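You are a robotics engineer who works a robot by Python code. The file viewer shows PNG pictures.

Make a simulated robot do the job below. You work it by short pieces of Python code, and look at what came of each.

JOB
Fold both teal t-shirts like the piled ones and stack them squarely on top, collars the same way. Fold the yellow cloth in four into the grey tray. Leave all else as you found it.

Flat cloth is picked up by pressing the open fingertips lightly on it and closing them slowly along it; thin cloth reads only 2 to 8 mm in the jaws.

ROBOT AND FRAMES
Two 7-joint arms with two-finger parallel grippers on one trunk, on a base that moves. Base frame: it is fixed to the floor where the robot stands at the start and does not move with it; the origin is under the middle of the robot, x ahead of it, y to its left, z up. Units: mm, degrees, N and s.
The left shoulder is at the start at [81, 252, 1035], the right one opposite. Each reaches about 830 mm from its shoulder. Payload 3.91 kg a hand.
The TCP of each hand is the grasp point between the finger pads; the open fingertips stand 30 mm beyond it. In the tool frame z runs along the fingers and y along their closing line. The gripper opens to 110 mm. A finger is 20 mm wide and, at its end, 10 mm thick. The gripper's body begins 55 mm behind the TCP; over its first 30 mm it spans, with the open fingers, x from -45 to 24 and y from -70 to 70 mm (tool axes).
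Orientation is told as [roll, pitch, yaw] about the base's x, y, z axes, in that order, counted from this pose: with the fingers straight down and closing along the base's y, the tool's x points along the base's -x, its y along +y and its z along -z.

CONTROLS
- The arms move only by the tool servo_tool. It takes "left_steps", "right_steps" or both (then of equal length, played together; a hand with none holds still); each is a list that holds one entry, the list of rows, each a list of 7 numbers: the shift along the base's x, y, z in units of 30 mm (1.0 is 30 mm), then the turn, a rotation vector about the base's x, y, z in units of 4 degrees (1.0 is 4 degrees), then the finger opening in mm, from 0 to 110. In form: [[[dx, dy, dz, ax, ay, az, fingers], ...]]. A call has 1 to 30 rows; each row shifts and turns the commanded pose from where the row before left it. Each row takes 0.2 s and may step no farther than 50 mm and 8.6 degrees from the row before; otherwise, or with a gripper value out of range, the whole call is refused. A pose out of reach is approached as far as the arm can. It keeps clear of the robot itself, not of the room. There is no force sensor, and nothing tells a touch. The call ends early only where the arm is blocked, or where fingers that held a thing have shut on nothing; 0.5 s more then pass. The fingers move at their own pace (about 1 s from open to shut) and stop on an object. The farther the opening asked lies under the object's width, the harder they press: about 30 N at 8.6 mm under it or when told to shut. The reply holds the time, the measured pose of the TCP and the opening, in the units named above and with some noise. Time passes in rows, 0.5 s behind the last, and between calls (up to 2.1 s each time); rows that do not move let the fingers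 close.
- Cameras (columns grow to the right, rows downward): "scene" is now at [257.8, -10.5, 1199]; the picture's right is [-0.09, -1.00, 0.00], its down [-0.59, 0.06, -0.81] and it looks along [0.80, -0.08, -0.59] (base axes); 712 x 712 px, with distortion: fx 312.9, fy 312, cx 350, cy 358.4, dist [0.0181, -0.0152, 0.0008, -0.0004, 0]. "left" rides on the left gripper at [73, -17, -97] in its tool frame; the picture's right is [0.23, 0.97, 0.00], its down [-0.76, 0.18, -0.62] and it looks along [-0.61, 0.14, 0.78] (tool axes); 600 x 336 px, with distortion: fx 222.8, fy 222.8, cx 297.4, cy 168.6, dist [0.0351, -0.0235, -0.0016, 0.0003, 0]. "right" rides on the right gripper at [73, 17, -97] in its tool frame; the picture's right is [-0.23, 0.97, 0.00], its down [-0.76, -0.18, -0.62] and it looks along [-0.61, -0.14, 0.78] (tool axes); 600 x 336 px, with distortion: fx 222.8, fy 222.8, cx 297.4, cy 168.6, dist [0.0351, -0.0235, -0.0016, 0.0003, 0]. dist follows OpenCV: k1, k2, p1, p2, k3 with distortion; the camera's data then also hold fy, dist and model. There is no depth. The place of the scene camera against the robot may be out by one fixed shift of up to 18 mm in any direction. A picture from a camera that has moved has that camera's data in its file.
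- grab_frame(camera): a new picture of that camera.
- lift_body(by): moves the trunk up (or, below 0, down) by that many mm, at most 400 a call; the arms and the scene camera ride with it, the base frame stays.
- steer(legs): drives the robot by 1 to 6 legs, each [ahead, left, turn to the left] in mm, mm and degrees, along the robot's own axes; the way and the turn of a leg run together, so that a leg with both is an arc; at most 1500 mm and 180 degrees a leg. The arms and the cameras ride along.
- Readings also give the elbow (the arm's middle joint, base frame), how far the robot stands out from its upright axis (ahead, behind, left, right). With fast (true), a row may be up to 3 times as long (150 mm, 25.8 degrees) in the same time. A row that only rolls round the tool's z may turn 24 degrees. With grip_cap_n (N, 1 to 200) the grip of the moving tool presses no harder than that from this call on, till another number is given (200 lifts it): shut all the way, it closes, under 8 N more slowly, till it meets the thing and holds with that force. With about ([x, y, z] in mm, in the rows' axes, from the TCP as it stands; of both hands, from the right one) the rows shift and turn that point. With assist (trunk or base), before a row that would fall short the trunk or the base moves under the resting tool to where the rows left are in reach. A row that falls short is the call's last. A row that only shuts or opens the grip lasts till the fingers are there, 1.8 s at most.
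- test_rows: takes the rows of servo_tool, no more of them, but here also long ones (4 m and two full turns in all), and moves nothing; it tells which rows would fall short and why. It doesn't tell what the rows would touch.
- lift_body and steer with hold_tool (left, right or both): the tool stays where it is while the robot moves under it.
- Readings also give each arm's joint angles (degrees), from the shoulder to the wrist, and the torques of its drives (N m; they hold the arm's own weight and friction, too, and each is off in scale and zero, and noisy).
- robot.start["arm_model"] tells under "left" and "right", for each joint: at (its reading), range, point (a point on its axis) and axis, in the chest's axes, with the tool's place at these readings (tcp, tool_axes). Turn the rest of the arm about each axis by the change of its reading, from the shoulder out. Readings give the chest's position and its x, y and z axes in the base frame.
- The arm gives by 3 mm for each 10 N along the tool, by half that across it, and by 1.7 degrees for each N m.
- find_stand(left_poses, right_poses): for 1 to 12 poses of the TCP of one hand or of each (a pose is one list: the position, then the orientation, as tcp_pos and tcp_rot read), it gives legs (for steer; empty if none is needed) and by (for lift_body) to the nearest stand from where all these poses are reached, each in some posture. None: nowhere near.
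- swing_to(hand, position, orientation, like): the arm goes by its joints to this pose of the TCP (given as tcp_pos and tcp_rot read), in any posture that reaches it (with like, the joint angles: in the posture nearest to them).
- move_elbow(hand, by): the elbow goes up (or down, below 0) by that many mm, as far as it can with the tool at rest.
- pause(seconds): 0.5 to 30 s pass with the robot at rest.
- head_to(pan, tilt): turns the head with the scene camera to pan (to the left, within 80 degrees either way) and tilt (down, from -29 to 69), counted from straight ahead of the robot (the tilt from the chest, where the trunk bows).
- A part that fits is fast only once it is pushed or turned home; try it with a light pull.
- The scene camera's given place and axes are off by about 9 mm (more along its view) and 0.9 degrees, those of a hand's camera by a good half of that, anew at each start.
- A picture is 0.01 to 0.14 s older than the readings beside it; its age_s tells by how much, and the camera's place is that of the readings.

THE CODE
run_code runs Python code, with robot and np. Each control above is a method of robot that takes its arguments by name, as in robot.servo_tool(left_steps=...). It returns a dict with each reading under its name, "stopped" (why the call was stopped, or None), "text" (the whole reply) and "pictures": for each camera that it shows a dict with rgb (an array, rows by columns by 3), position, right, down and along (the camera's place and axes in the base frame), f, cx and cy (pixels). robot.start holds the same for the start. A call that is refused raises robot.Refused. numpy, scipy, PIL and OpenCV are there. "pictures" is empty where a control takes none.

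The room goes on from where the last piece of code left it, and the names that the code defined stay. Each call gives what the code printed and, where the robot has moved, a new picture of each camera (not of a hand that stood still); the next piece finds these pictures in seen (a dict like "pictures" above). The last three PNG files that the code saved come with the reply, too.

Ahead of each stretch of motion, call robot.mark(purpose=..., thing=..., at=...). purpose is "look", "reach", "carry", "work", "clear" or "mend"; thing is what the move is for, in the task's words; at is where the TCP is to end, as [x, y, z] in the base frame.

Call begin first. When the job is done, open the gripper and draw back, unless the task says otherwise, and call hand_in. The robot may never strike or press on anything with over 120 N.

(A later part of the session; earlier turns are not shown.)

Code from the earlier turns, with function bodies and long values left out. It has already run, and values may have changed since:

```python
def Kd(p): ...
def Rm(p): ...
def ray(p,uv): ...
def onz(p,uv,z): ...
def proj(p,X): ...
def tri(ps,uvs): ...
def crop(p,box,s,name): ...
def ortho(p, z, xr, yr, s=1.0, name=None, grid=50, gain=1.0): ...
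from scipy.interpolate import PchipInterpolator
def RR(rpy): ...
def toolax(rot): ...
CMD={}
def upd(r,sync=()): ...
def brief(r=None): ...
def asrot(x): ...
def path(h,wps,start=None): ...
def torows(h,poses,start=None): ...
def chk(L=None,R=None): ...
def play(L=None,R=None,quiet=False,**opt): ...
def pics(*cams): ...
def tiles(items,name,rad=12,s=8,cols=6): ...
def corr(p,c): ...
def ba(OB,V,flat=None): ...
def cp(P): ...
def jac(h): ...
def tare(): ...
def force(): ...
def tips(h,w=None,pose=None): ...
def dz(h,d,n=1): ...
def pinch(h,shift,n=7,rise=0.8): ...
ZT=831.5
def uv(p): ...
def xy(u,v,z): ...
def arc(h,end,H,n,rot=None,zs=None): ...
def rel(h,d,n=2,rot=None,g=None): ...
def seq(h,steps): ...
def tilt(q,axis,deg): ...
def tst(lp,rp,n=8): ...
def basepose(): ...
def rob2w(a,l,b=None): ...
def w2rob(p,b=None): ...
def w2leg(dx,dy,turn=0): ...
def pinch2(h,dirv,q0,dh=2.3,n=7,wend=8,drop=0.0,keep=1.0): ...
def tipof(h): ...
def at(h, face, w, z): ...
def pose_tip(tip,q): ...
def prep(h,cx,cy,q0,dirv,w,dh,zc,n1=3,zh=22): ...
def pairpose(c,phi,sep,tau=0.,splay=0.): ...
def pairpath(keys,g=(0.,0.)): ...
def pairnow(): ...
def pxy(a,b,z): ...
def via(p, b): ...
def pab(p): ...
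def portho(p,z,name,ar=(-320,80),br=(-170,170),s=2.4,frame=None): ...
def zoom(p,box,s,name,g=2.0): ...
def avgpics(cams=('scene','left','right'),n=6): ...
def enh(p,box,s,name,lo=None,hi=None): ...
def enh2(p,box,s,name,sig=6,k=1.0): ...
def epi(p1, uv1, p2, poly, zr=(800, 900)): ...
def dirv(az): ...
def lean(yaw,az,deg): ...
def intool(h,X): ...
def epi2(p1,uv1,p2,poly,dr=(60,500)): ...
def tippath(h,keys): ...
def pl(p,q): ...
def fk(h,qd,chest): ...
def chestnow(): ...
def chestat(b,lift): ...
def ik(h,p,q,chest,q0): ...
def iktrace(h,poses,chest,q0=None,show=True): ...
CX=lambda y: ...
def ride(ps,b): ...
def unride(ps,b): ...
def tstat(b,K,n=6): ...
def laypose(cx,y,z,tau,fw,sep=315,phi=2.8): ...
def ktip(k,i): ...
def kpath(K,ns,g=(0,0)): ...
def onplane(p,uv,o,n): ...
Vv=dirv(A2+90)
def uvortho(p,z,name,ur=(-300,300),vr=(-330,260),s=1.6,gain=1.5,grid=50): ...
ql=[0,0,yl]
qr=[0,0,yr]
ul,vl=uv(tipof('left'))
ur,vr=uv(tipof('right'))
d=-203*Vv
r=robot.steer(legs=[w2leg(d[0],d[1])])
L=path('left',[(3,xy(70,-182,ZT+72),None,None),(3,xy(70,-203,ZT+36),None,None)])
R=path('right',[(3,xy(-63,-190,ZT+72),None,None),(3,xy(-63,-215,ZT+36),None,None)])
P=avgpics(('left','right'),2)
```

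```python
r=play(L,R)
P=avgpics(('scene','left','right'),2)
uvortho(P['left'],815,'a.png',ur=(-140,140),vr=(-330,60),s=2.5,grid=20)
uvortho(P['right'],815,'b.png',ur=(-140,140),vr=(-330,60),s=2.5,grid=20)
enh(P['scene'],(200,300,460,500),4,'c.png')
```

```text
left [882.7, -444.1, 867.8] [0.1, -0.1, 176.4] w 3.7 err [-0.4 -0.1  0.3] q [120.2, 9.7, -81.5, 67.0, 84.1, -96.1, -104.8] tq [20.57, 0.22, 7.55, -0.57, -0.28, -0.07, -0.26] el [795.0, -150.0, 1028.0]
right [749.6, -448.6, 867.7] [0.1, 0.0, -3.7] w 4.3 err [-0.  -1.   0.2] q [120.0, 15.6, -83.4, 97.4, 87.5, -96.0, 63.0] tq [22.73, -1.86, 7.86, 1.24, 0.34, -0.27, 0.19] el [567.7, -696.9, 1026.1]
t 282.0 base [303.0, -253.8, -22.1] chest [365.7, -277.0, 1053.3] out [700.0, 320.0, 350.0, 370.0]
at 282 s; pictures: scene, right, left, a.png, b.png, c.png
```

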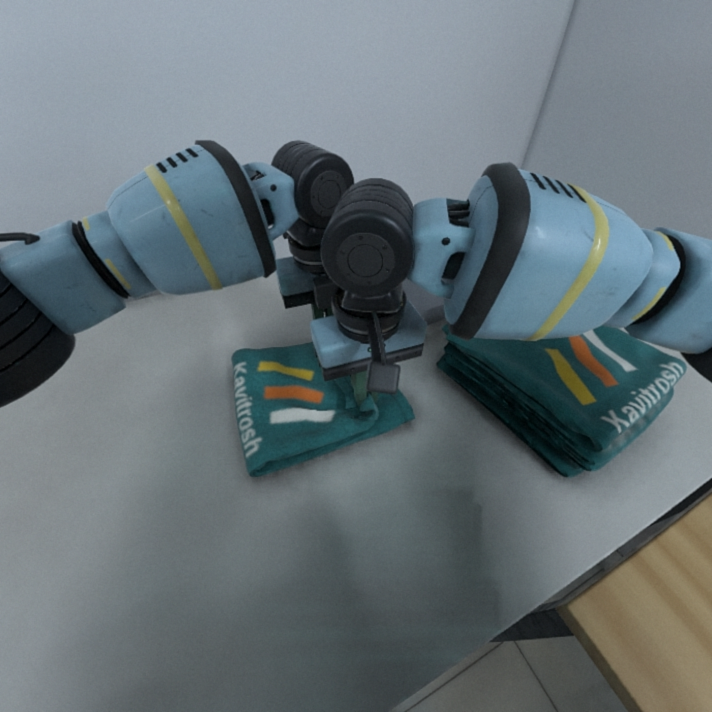

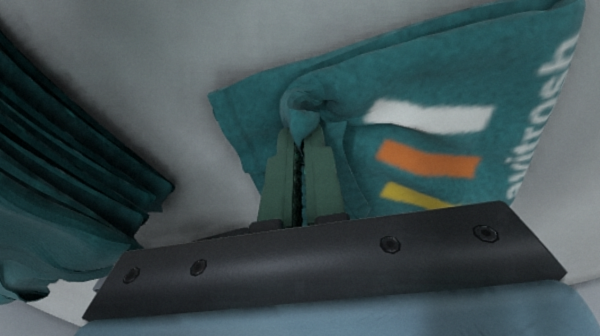

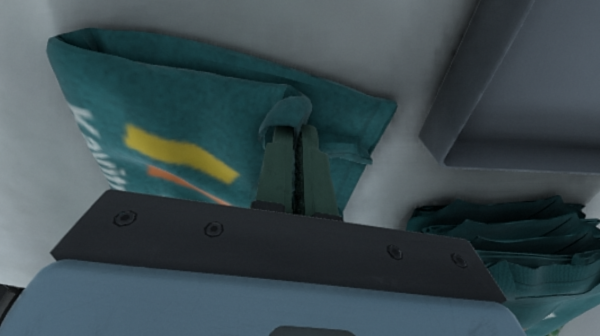

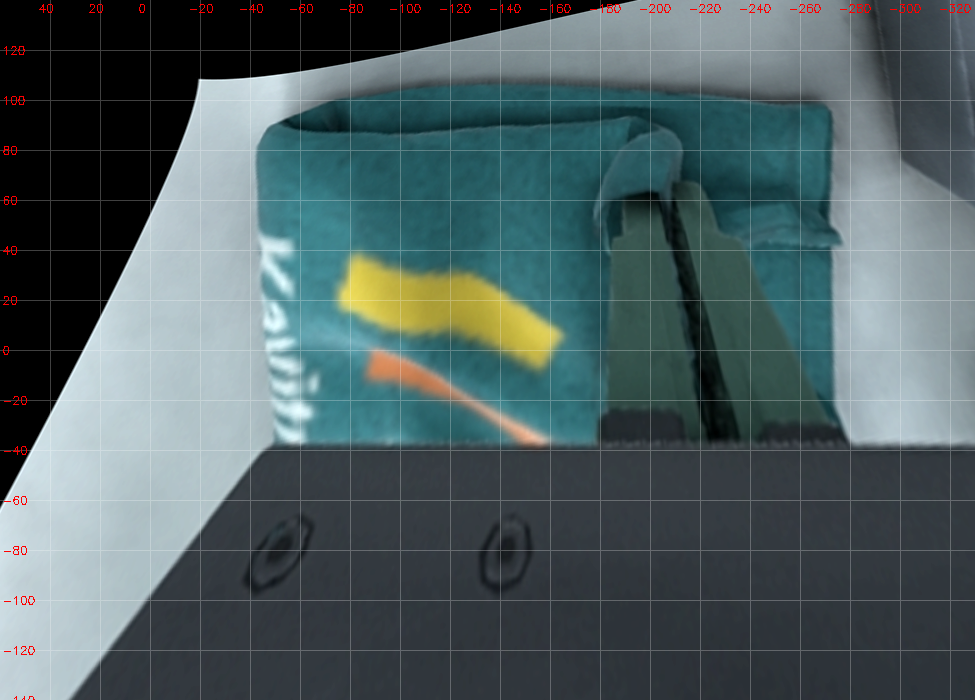

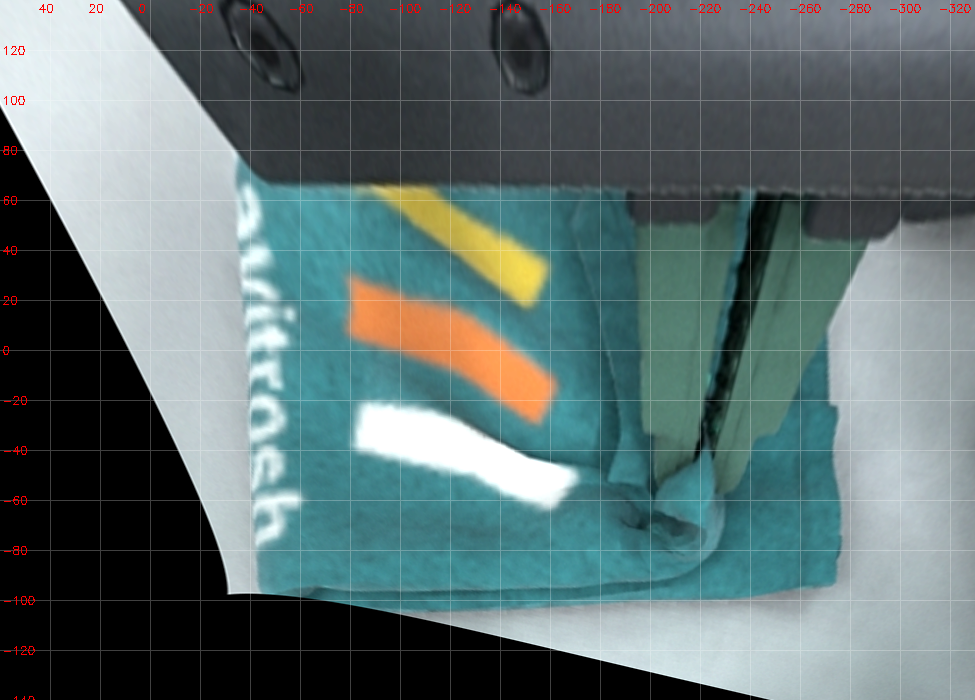

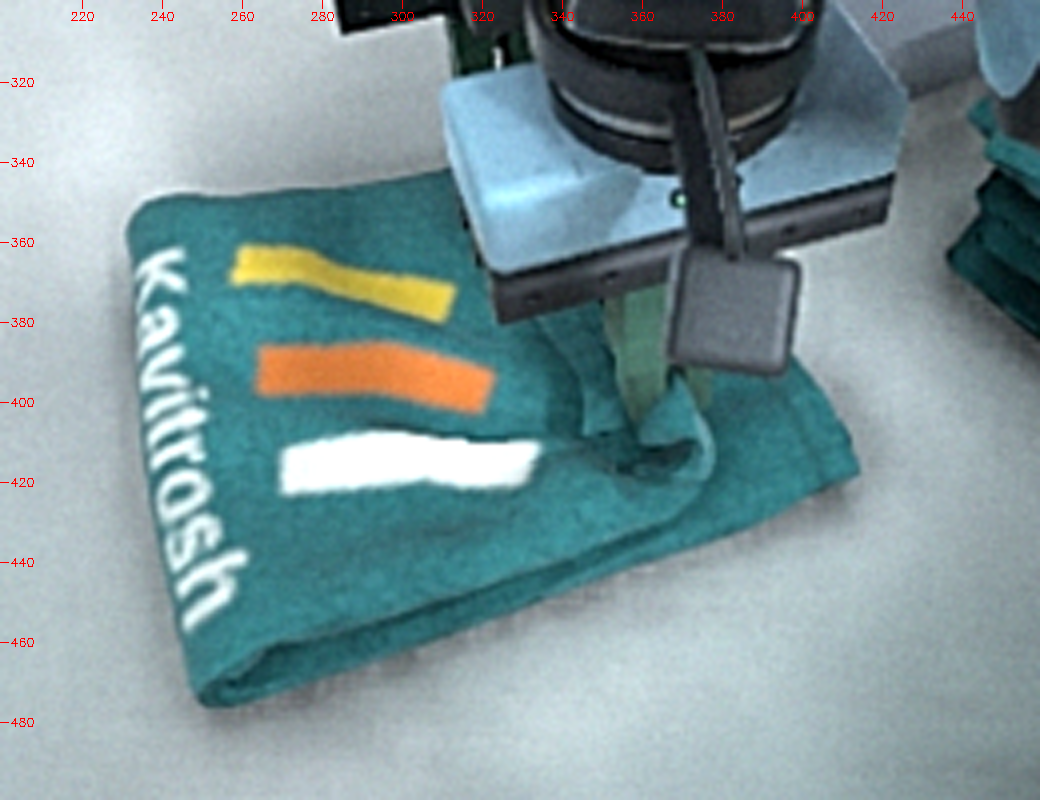

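```python
L=seq('left',[(4,4*Vv+[0,0,-3],None,66)]);R=seq('right',[(4,6*Vv+[0,0,-3],None,66)])
robot.mark(purpose="clear",thing="second teal t-shirt, let go and stroke the collar flat",at=[float(v) for v in xy(70,-280,880)])
r=play(L,R)
P=avgpics(('scene','left','right'),2)
enh(P['right'],(180,60,440,230),4,'a.png')
enh(P['left'],(180,60,440,230),4,'b.png')
enh(P['scene'],(260,310,460,470),5,'c.png')
```

```text
left [883.4, -440.2, 864.6] [0.1, -0.2, 176.4] w 65.6 err [ 0.  -0.2  0.1] q [119.8, 10.5, -81.4, 67.9, 83.9, -95.9, -104.7] tq [20.96, -0.55, 7.75, -0.27, 0.03, -0.14, -0.21] el [796.1, -145.9, 1026.0]
right [750.5, -441.8, 865.0] [0.1, 0.0, -3.7] w 66.4 err [ 0.5 -0.2  0.5] q [119.7, 14.6, -83.5, 96.9, 87.2, -95.8, 63.5] tq [23.02, -1.8, 8.13, 0.77, 0.17, -0.11, 0.22] el [571.1, -691.9, 1025.0]
t 283.8 base [303.0, -253.8, -22.1] chest [365.7, -277.0, 1053.3] out [700.0, 320.0, 360.0, 370.0]
at 284 s; pictures: scene, right, left, a.png, b.png, c.png
```

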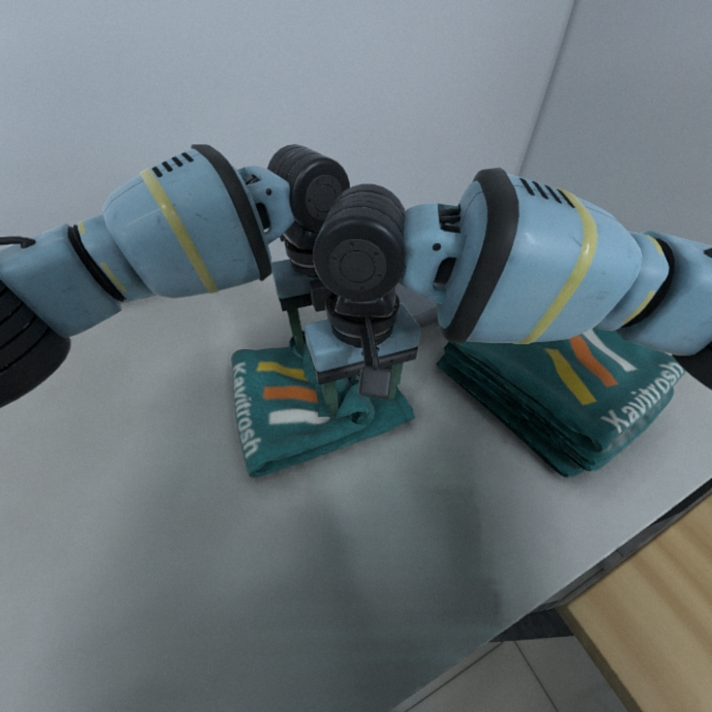

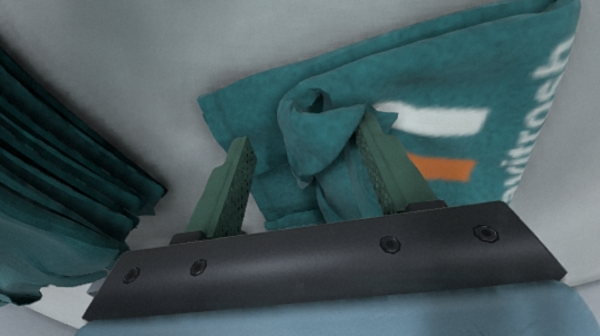

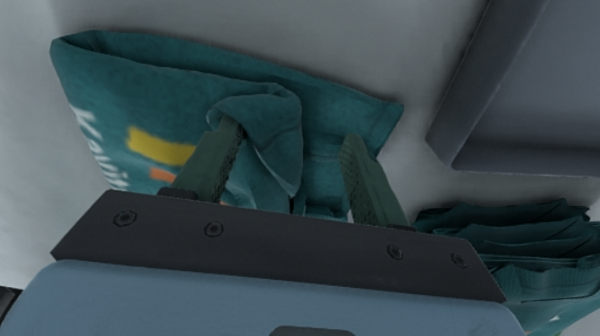

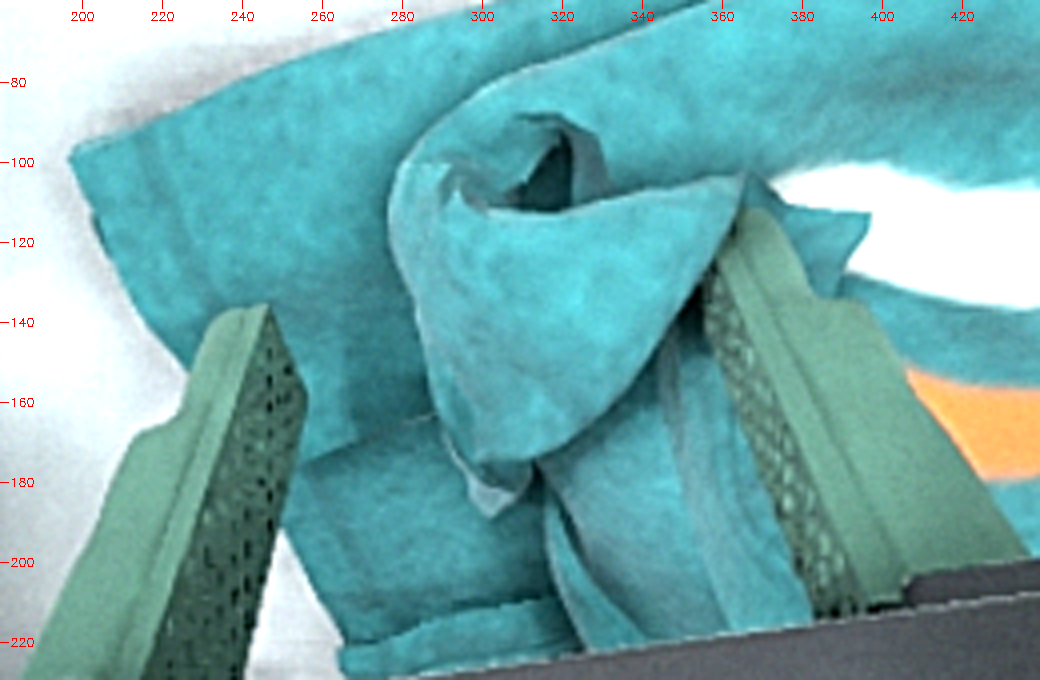

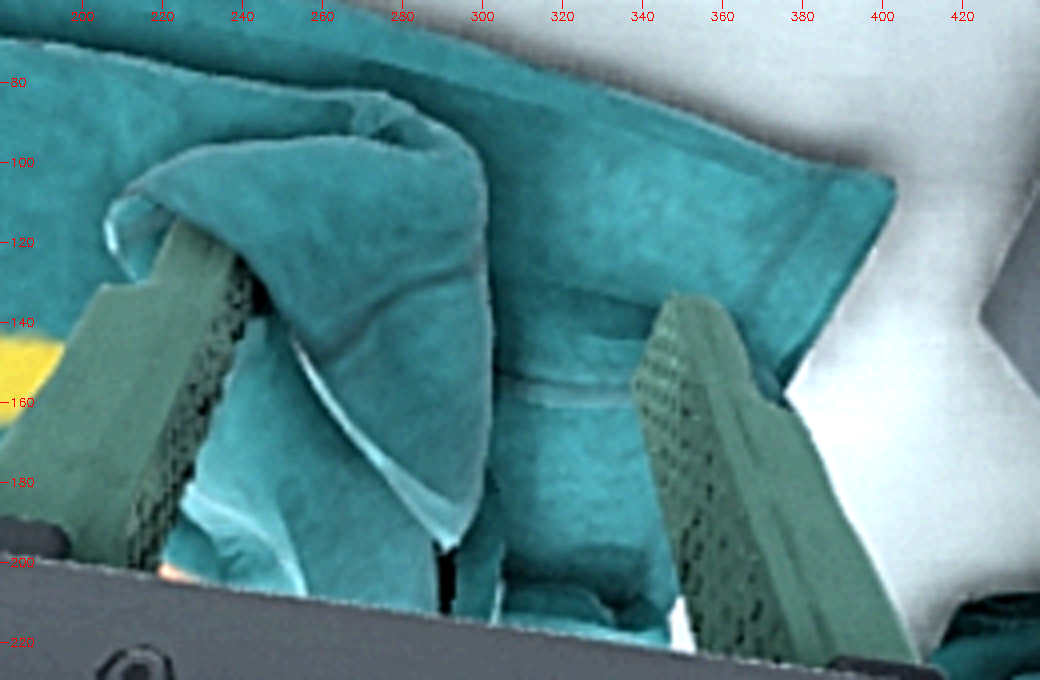

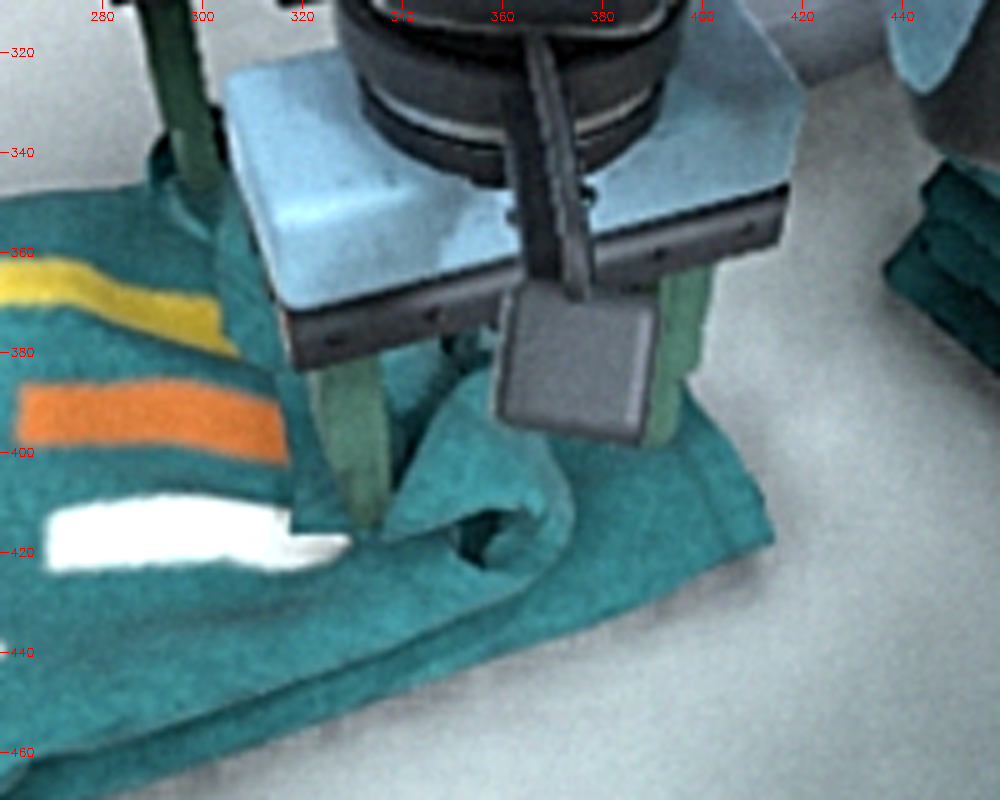

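```python
def at(h,face,w,z):
    u,_=uv(CMD[h][0]); return xy(u,face-w/2,z)
L=path('left',[(1,at('left',-164,68,870),None,68),(3,at('left',-134,98,871),None,98)])
R=path('right',[(1,at('right',-174,68,870),None,68),(3,at('right',-142,100,871),None,100)])
r=play(L,R)
P=avgpics(('scene','left','right'),2)
enh(P['right'],(160,50,460,230),3.5,'a.png')
enh(P['left'],(140,50,440,230),3.5,'b.png')
enh(P['scene'],(260,310,460,470),5,'c.png')
```

```text
left [884.2, -423.4, 871.2] [0.1, -0.1, 176.4] w 97.9 err [-0.2  0.6  0.2] q [119.9, 13.5, -80.7, 71.8, 84.2, -96.9, -103.9] tq [19.8, -0.71, 7.88, -1.12, 0.08, -0.18, -0.34] el [800.9, -128.1, 1026.9]
right [751.7, -424.6, 871.3] [0.1, -0.1, -3.7] w 100.3 err [0.6 0.1 0.3] q [120.2, 12.0, -83.0, 95.7, 87.5, -96.4, 65.0] tq [22.51, -1.44, 8.27, 1.11, 0.07, 0.01, 0.23] el [578.9, -678.9, 1026.9]
t 285.0 base [303.0, -253.8, -22.1] chest [365.8, -276.9, 1053.3] out [690.0, 320.0, 380.0, 350.0]
at 286 s; pictures: scene, right, left, a.png, b.png, c.png
```

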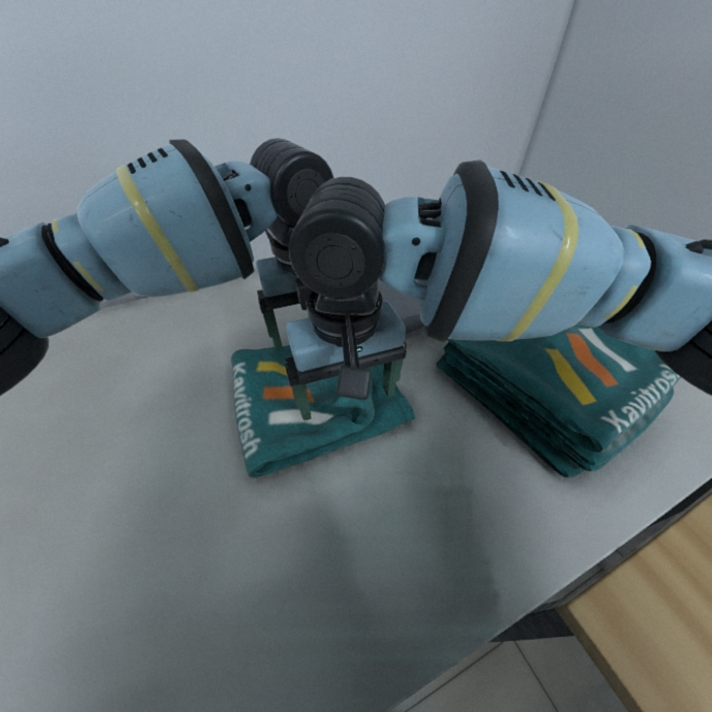

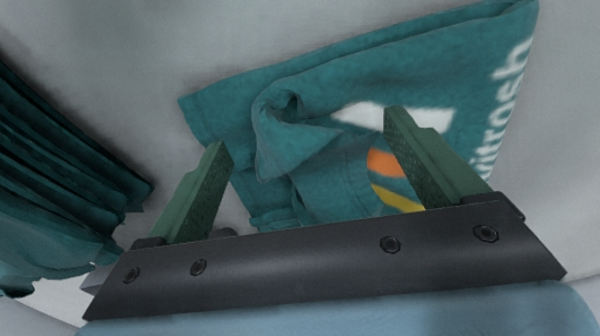

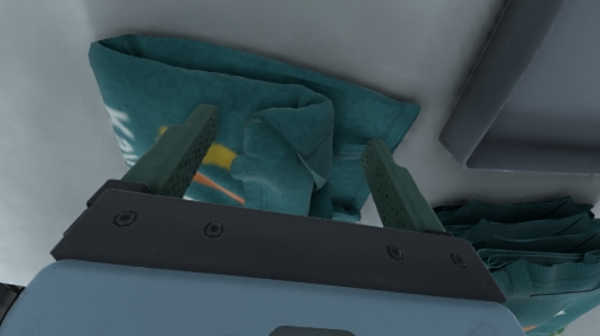

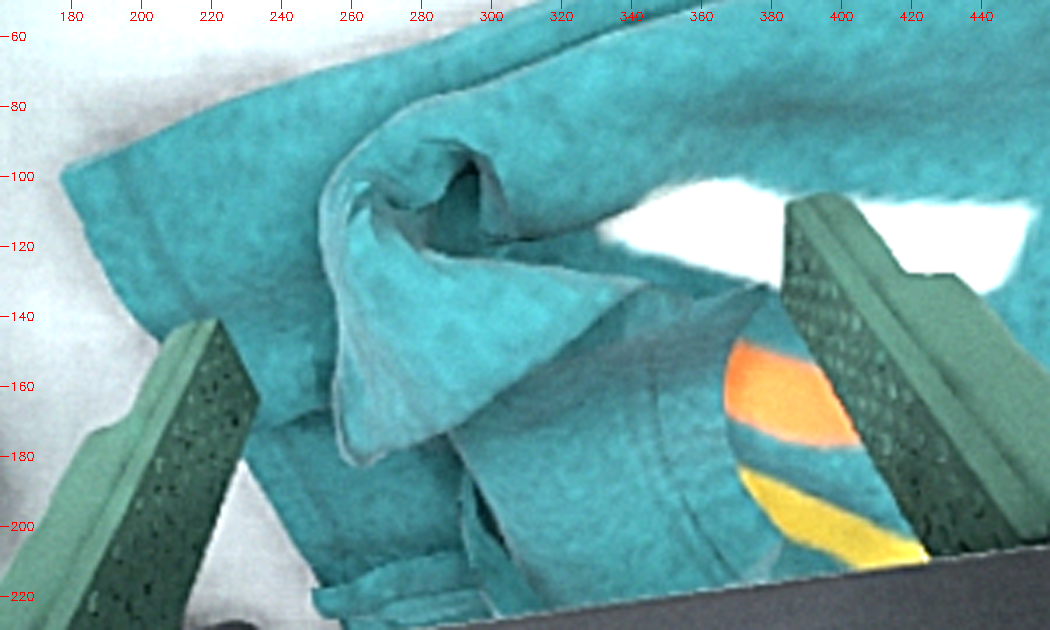

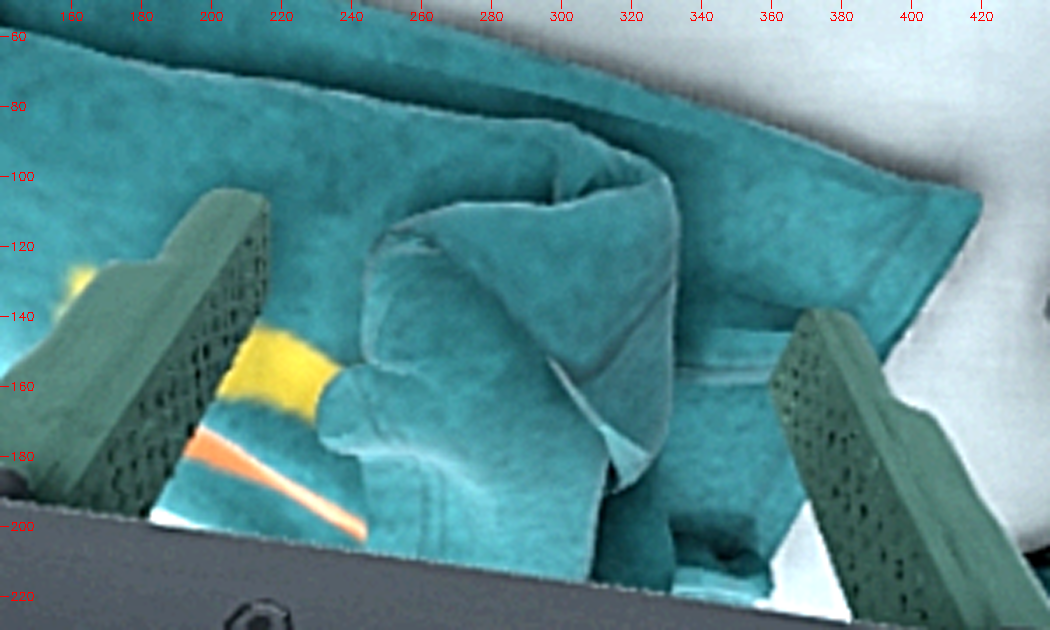

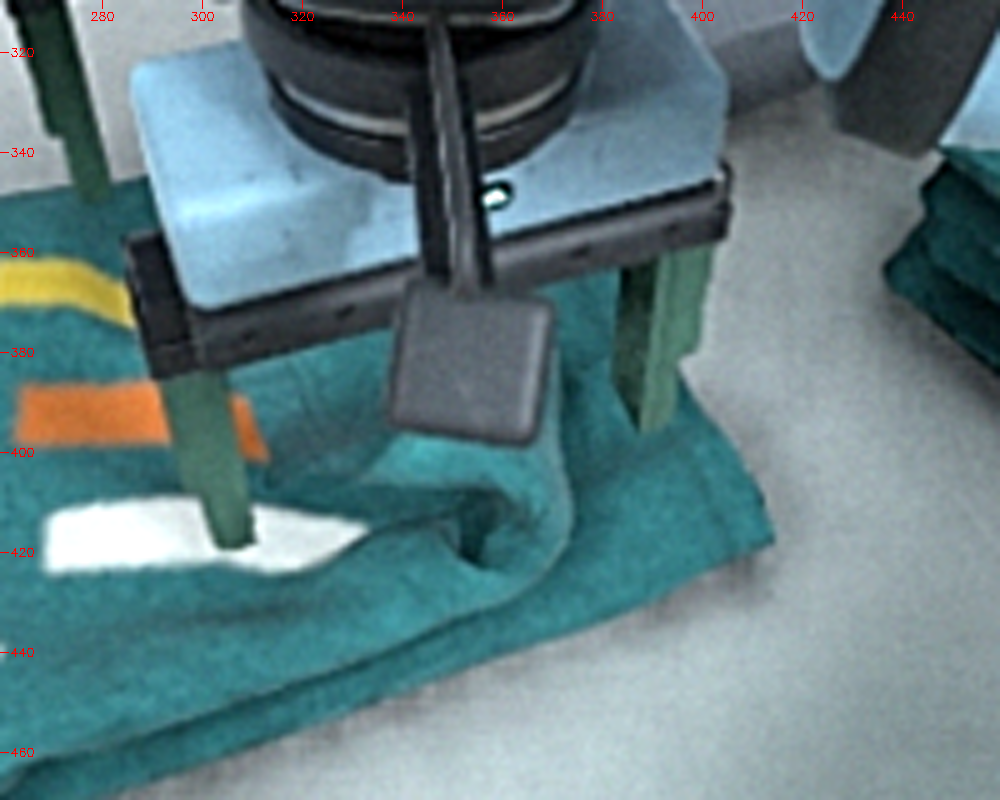

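```python
def tuv(ps,uvs):
    X,e=tri(ps,uvs); return np.round(uv(X)),X[2].round(1),np.round(e,1)
S,Rr,Ll=P['scene'],P['right'],P['left']
print('near shoulder',tuv([S,Rr],[(332,406),(345,131)]))
print('collar near',tuv([S,Rr],[(313,406),(378,131)]))
print('white tip',tuv([S,Rr],[(333,415),(331,116)]))
print('white lower',tuv([S,Rr],[(315,424),(369,100)]))
print('white rear',tuv([S,Rr],[(268.5,423.5),(456,108)]),tuv([S,Rr],[(268.5,411.5),(448,131)]))
print('orange',tuv([S,Rr,],[(313,402),(370,147)]))
print('hem corner',tuv([S,Rr],[(414,418),(177,99)]))
print('collar far',tuv([Rr,Ll],[(383,205),(231,172)]))
for z in (820,830):
  print(z,[np.round(uv(x)) for x in onz(Ll,[(247,120),(245,150),(231,172),(330,100),(300,85),(215,143),(240,155)],z)])
Pold=P
uvortho(Ll,828,'a.png',ur=(-60,120),vr=(-300,-80),s=4,grid=20)
uvortho(Rr,828,'b.png',ur=(-120,60),vr=(-300,-80),s=4,grid=20)
```

```text
near shoulder (array([ -80., -168.]), np.float64(874.7), array([3., 3.]))
collar near (array([ -66., -148.]), np.float64(861.4), array([1.1, 1.1]))
white tip (array([ -65., -171.]), np.float64(828.1), array([1.9, 1.9]))
white lower (array([ -70., -146.]), np.float64(829.1), array([1.9, 1.9]))
white rear (array([-52., -91.]), np.float64(829.6), array([1.2, 1.2])) (array([-36., -94.]), np.float64(831.9), array([0.7, 0.7]))
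orange (array([ -52., -151.]), np.float64(852.3), array([2.7, 2.7]))
hem corner (array([ -91., -280.]), np.float64(804.2), array([0.7, 0.7]))
collar far (array([  25., -140.]), np.float64(838.3), array([1.7, 1.7]))
820 [array([  62., -148.]), array([  35., -148.]), array([   9., -138.]), array([  90., -203.]), array([  96., -180.]), array([  37., -125.]), array([  29., -145.])]
830 [array([  68., -149.]), array([  42., -150.]), array([  18., -140.]), array([  94., -201.]), array([  99., -180.]), array([  44., -127.]), array([  37., -146.])]
at 286 s; pictures: a.png, b.png
```

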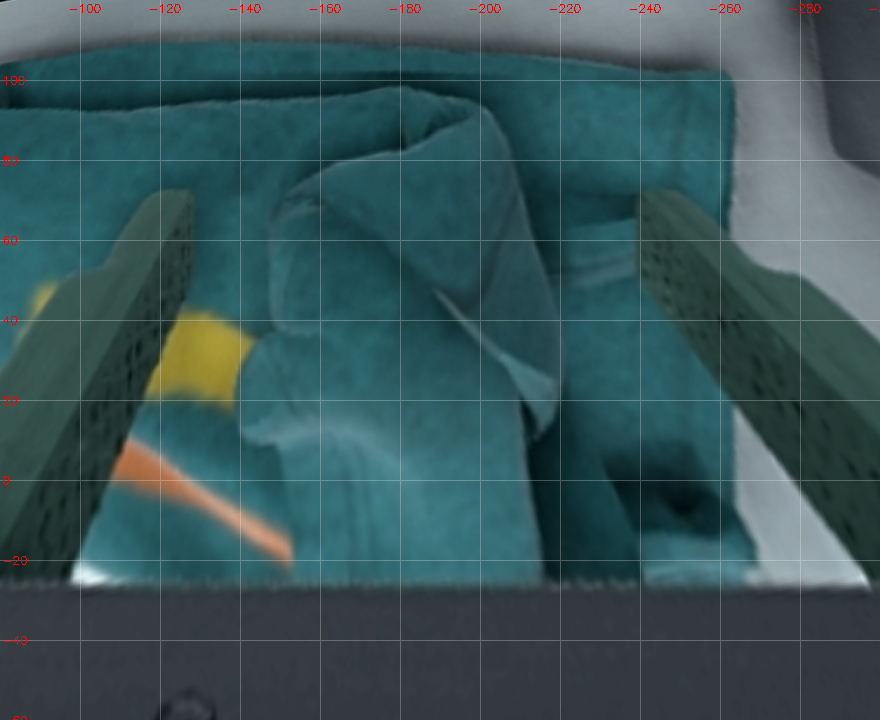

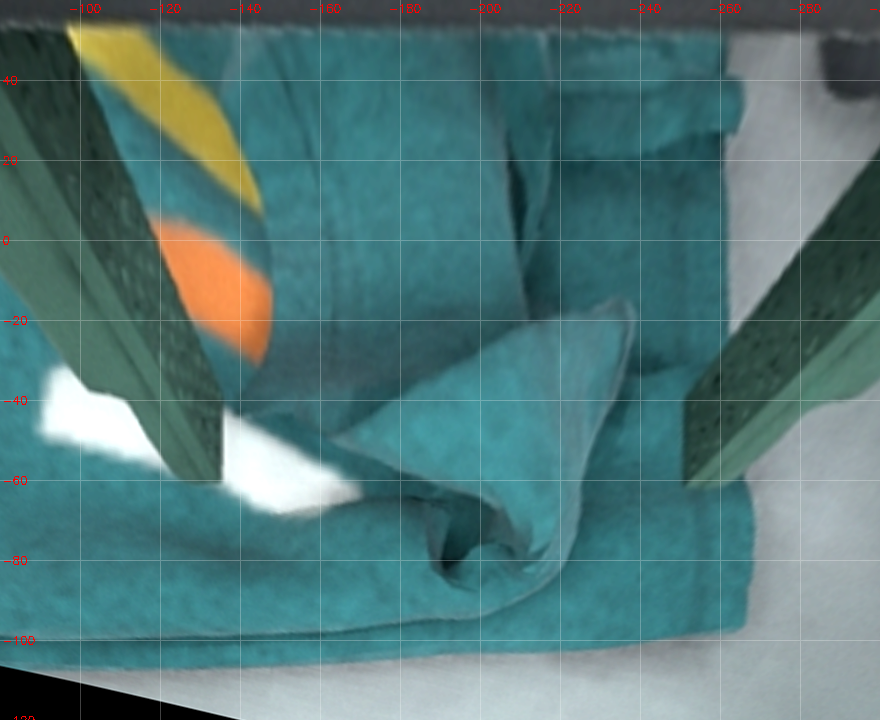

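```python
def rearpath(h,q0,fw,keys):
    """keys (n,u,v,z,tau,w): inner edge of the rear finger's tip; fw: forward direction"""
    p,q,g=CMD[h]; T=toolax(q); yf=T[:,1]*np.sign(T[:,1]@fw); rt=p+30*T[:,2]-g/2*yf
    tau0=np.degrees(np.arcsin(T[:,2]@fw))
    Tn=np.cumsum([0]+[k[0] for k in keys]); Y=np.array([np.r_[rt,tau0,g]]+[np.r_[k[1],k[2:]] for k in keys],float); f=PchipInterpolator(Tn,Y); out=[]
    for t in range(1,Tn[-1]+1):
        y=f(t); qq=tilt(q0,np.cross(fw,[0,0,1.]),y[3]); T=toolax(qq); yf=T[:,1]*np.sign(T[:,1]@fw)
        out.append((y[:3]+y[4]/2*yf-30*T[:,2],qq,float(y[4])))
    return out
L=rearpath('left',ql,-Vv,[(3,xy(68,-134,827),20,96),(4,xy(68,-195,824),25,84),(4,xy(68,-252,822),25,80),(2,xy(68,-262,852),22,70)])
R=rearpath('right',qr,-Vv,[(3,xy(-65,-142,828),20,96),(4,xy(-65,-203,824),25,76),(4,xy(-65,-258,822),25,62),(2,xy(-65,-266,852),22,58)])
chk(L,R)
for Q in (L,R):
    for p,q,g in Q[2::2]:
        T=toolax(q); yf=T[:,1]*np.sign(-T[:,1]@Vv); f=p+30*T[:,2]+(g/2+10)*yf; f2=p+30*T[:,2]+(g/2)*yf; print(np.round(uv(f)),f[2].round(),f2[2].round(),end=' | ')
    print()
```

```text
left 13 max step 18.3 max turn 8.64
right 13 max step 19.5 max turn 8.68
every row is in reach
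[  68. -234.] 863.0 860.0 | [  68. -249.] 865.0 861.0 | [  68. -280.] 864.0 859.0 | [  68. -311.] 862.0 857.0 | [  68. -334.] 860.0 856.0 | [  68. -336.] 882.0 878.0 | 
[ -65. -242.] 864.0 861.0 | [ -65. -254.] 864.0 860.0 | [ -65. -281.] 860.0 856.0 | [ -65. -306.] 856.0 851.0 | [ -65. -323.] 852.0 848.0 | [ -65. -329.] 877.0 874.0 |
at 286 s; pictures: scene
```

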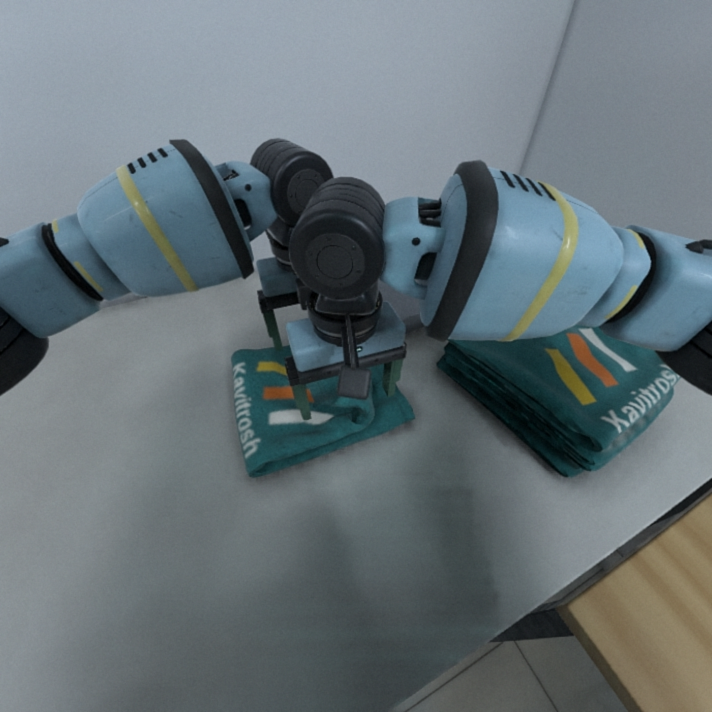

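```python
L=rearpath('left',ql,-Vv,[(4,xy(68,-136,827),22,106),(4,xy(68,-195,824),25,88),(4,xy(68,-252,822),25,80),(2,xy(68,-262,852),22,70)])
R=rearpath('right',qr,-Vv,[(4,xy(-65,-143,828),22,106),(4,xy(-65,-203,824),25,80),(4,xy(-65,-258,822),25,62),(2,xy(-65,-266,852),22,58)])
chk(L,R)
r=play(L,R)
P=avgpics(('scene','left','right'),3)
uvortho(P['left'],820,'a.png',ur=(-120,130),vr=(-330,-20),s=3,grid=20)
uvortho(P['right'],820,'b.png',ur=(-120,130),vr=(-330,-20),s=3,grid=20)
enh(P['scene'],(210,300,470,490),4,'c.png')
```

```text
left 14 max step 18.3 max turn 7.6
right 14 max step 19.5 max turn 7.64
every row is in reach
left [876.3, -523.5, 893.4] [22.0, 0.2, 176.4] w 69.8 err [0.2 0.4 0.5] q [116.7, 7.0, -72.5, 65.4, 82.4, -81.0, -105.5] tq [21.6, -1.15, 7.53, 0.6, 0.23, 0.29, -0.27] el [789.1, -163.0, 1012.1]
right [744.3, -514.1, 890.8] [-21.9, 0.0, -3.5] w 59.3 err [ 0.9 -0.1  0.1] q [137.1, 14.2, -101.9, 97.3, 92.1, -99.5, 62.0] tq [22.52, -1.05, 7.55, -1.51, -0.09, -0.43, 0.21] el [564.9, -686.9, 1114.1]
t 288.9 base [303.0, -253.8, -22.1] chest [365.9, -277.0, 1052.8] out [710.0, 320.0, 340.0, 370.0]
at 289 s; pictures: scene, right, left, a.png, b.png, c.png
```

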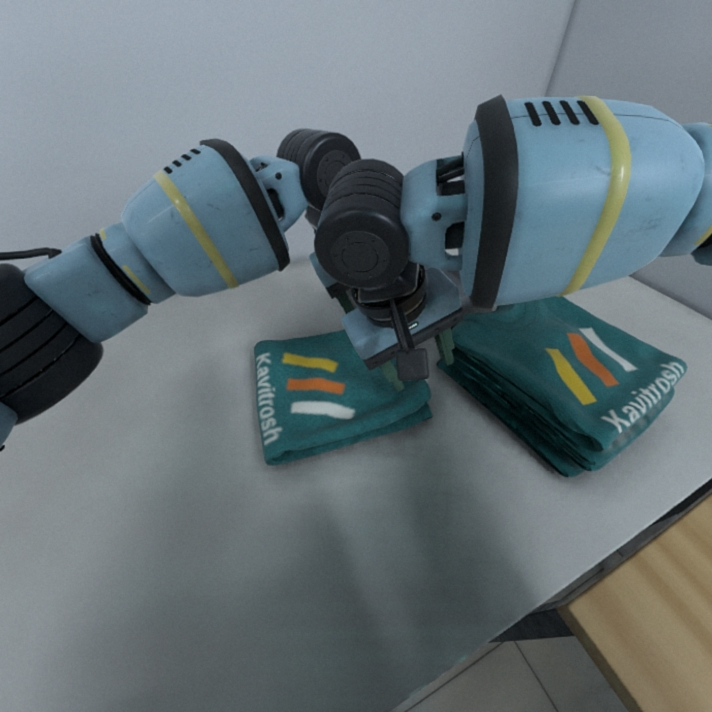

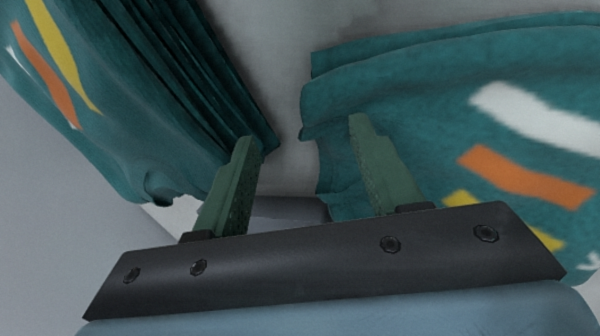

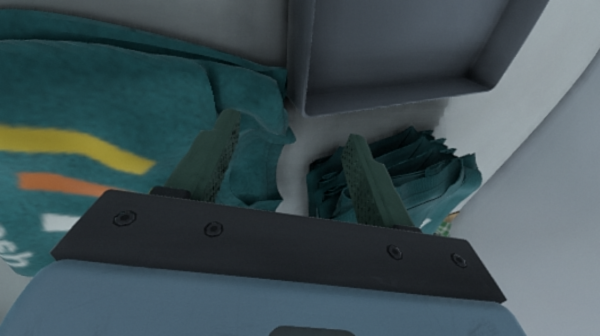

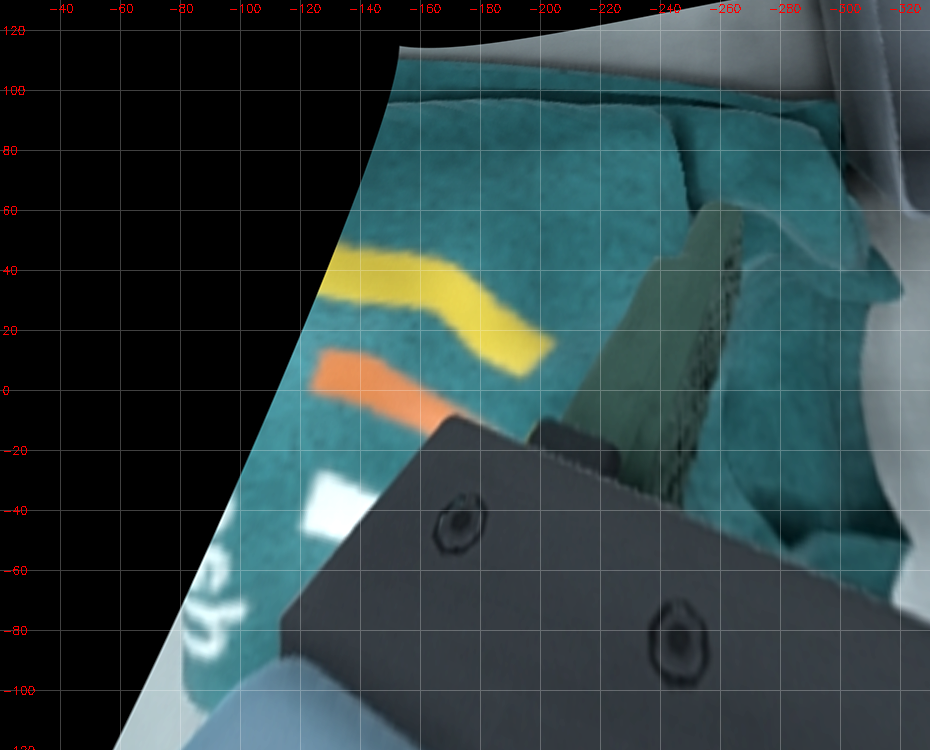

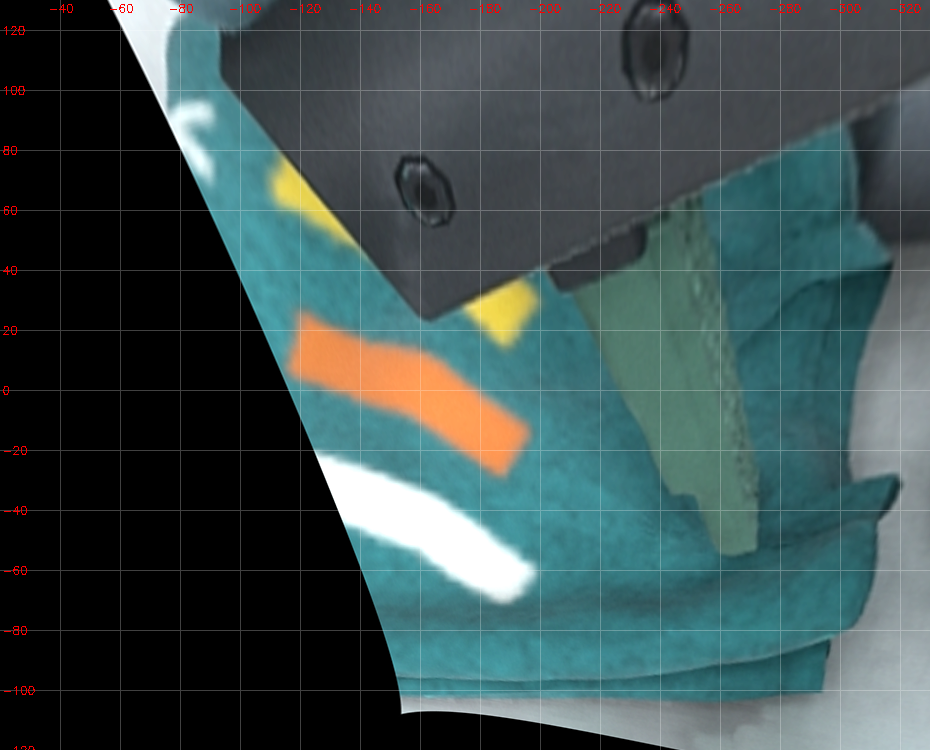

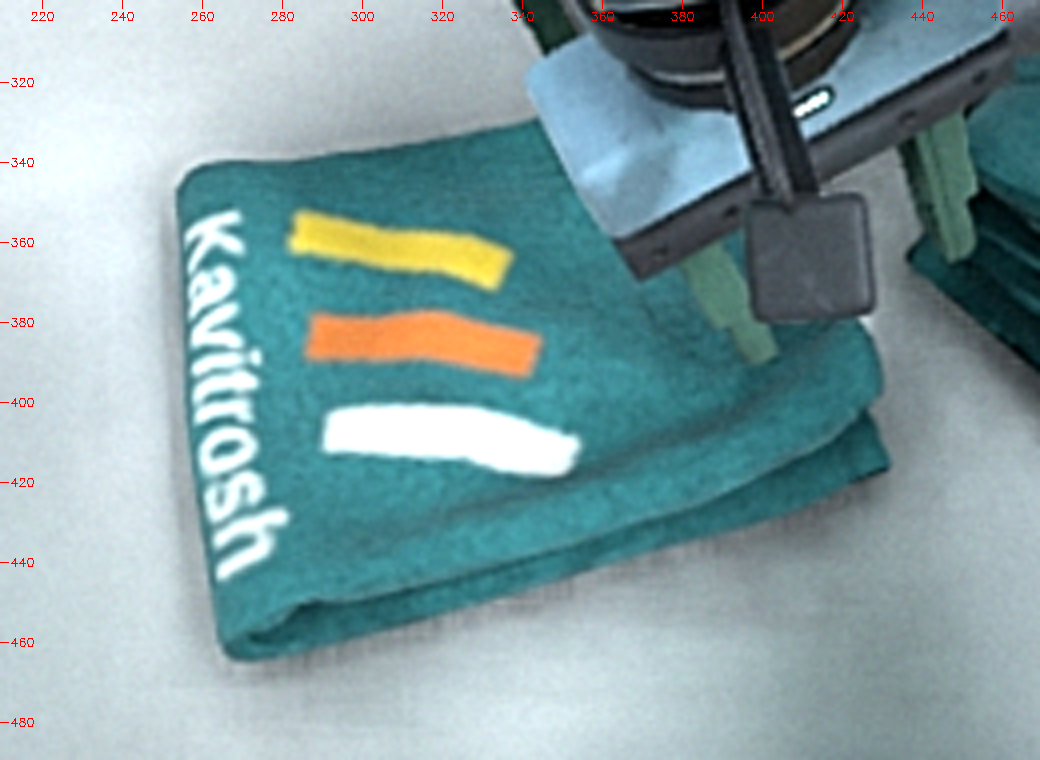

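```python
qa=tilt(ql,np.cross([0,0,1.],-Vv),-5.0); qb=tilt(qr,np.cross([0,0,1.],-Vv),-5.0)
L=tippath('left',[(3,xy(68,-250,878),tilt(ql,np.cross(-Vv,[0,0,1.]),15),56),(7,xy(68,-94,858),qa,46)])
R=tippath('right',[(3,xy(-67,-250,878),tilt(qr,np.cross(-Vv,[0,0,1.]),15),52),(7,xy(-72,-94,858),qb,46)])
chk(L,R)
robot.mark(purpose="reach",thing="folded second t-shirt, fold end",at=[float(v) for v in xy(68,-94,833)])
r=play(L,R)
P=avgpics(('scene','left','right'),3)
uvortho(P['left'],812,'a.png',ur=(-120,130),vr=(-330,-20),s=3,grid=20)
uvortho(P['right'],812,'b.png',ur=(-120,130),vr=(-330,-20),s=3,grid=20)
portho(P['scene'],885,'c.png',ar=(-300,100))
```

```text
left 10 max step 27.0 max turn 2.32
right 10 max step 27.3 max turn 2.32
every row is in reach
left [888.2, -331.9, 888.1] [5.2, 0.1, 176.5] w 45.9 err [0.1 0.6 0.2] q [117.7, 31.8, -75.8, 91.0, 86.3, -96.2, -103.1] tq [18.87, -0.46, 8.36, -0.48, 0.02, -0.08, -0.21] el [808.1, -21.9, 1020.0]
right [748.1, -324.4, 887.6] [-4.9, -0.2, -3.6] w 45.3 err [-0.3 -0.7 -0.3] q [132.2, -5.3, -93.3, 86.2, 97.4, -91.2, 72.5] tq [21.25, 0.42, 8.1, -0.39, 0.06, 0.0, 0.18] el [610.1, -583.0, 1091.0]
t 291.8 base [303.0, -253.9, -22.1] chest [365.7, -277.4, 1053.2] out [660.0, 320.0, 480.0, 310.0]
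at 292 s; pictures: scene, right, left, a.png, b.png, c.png
```

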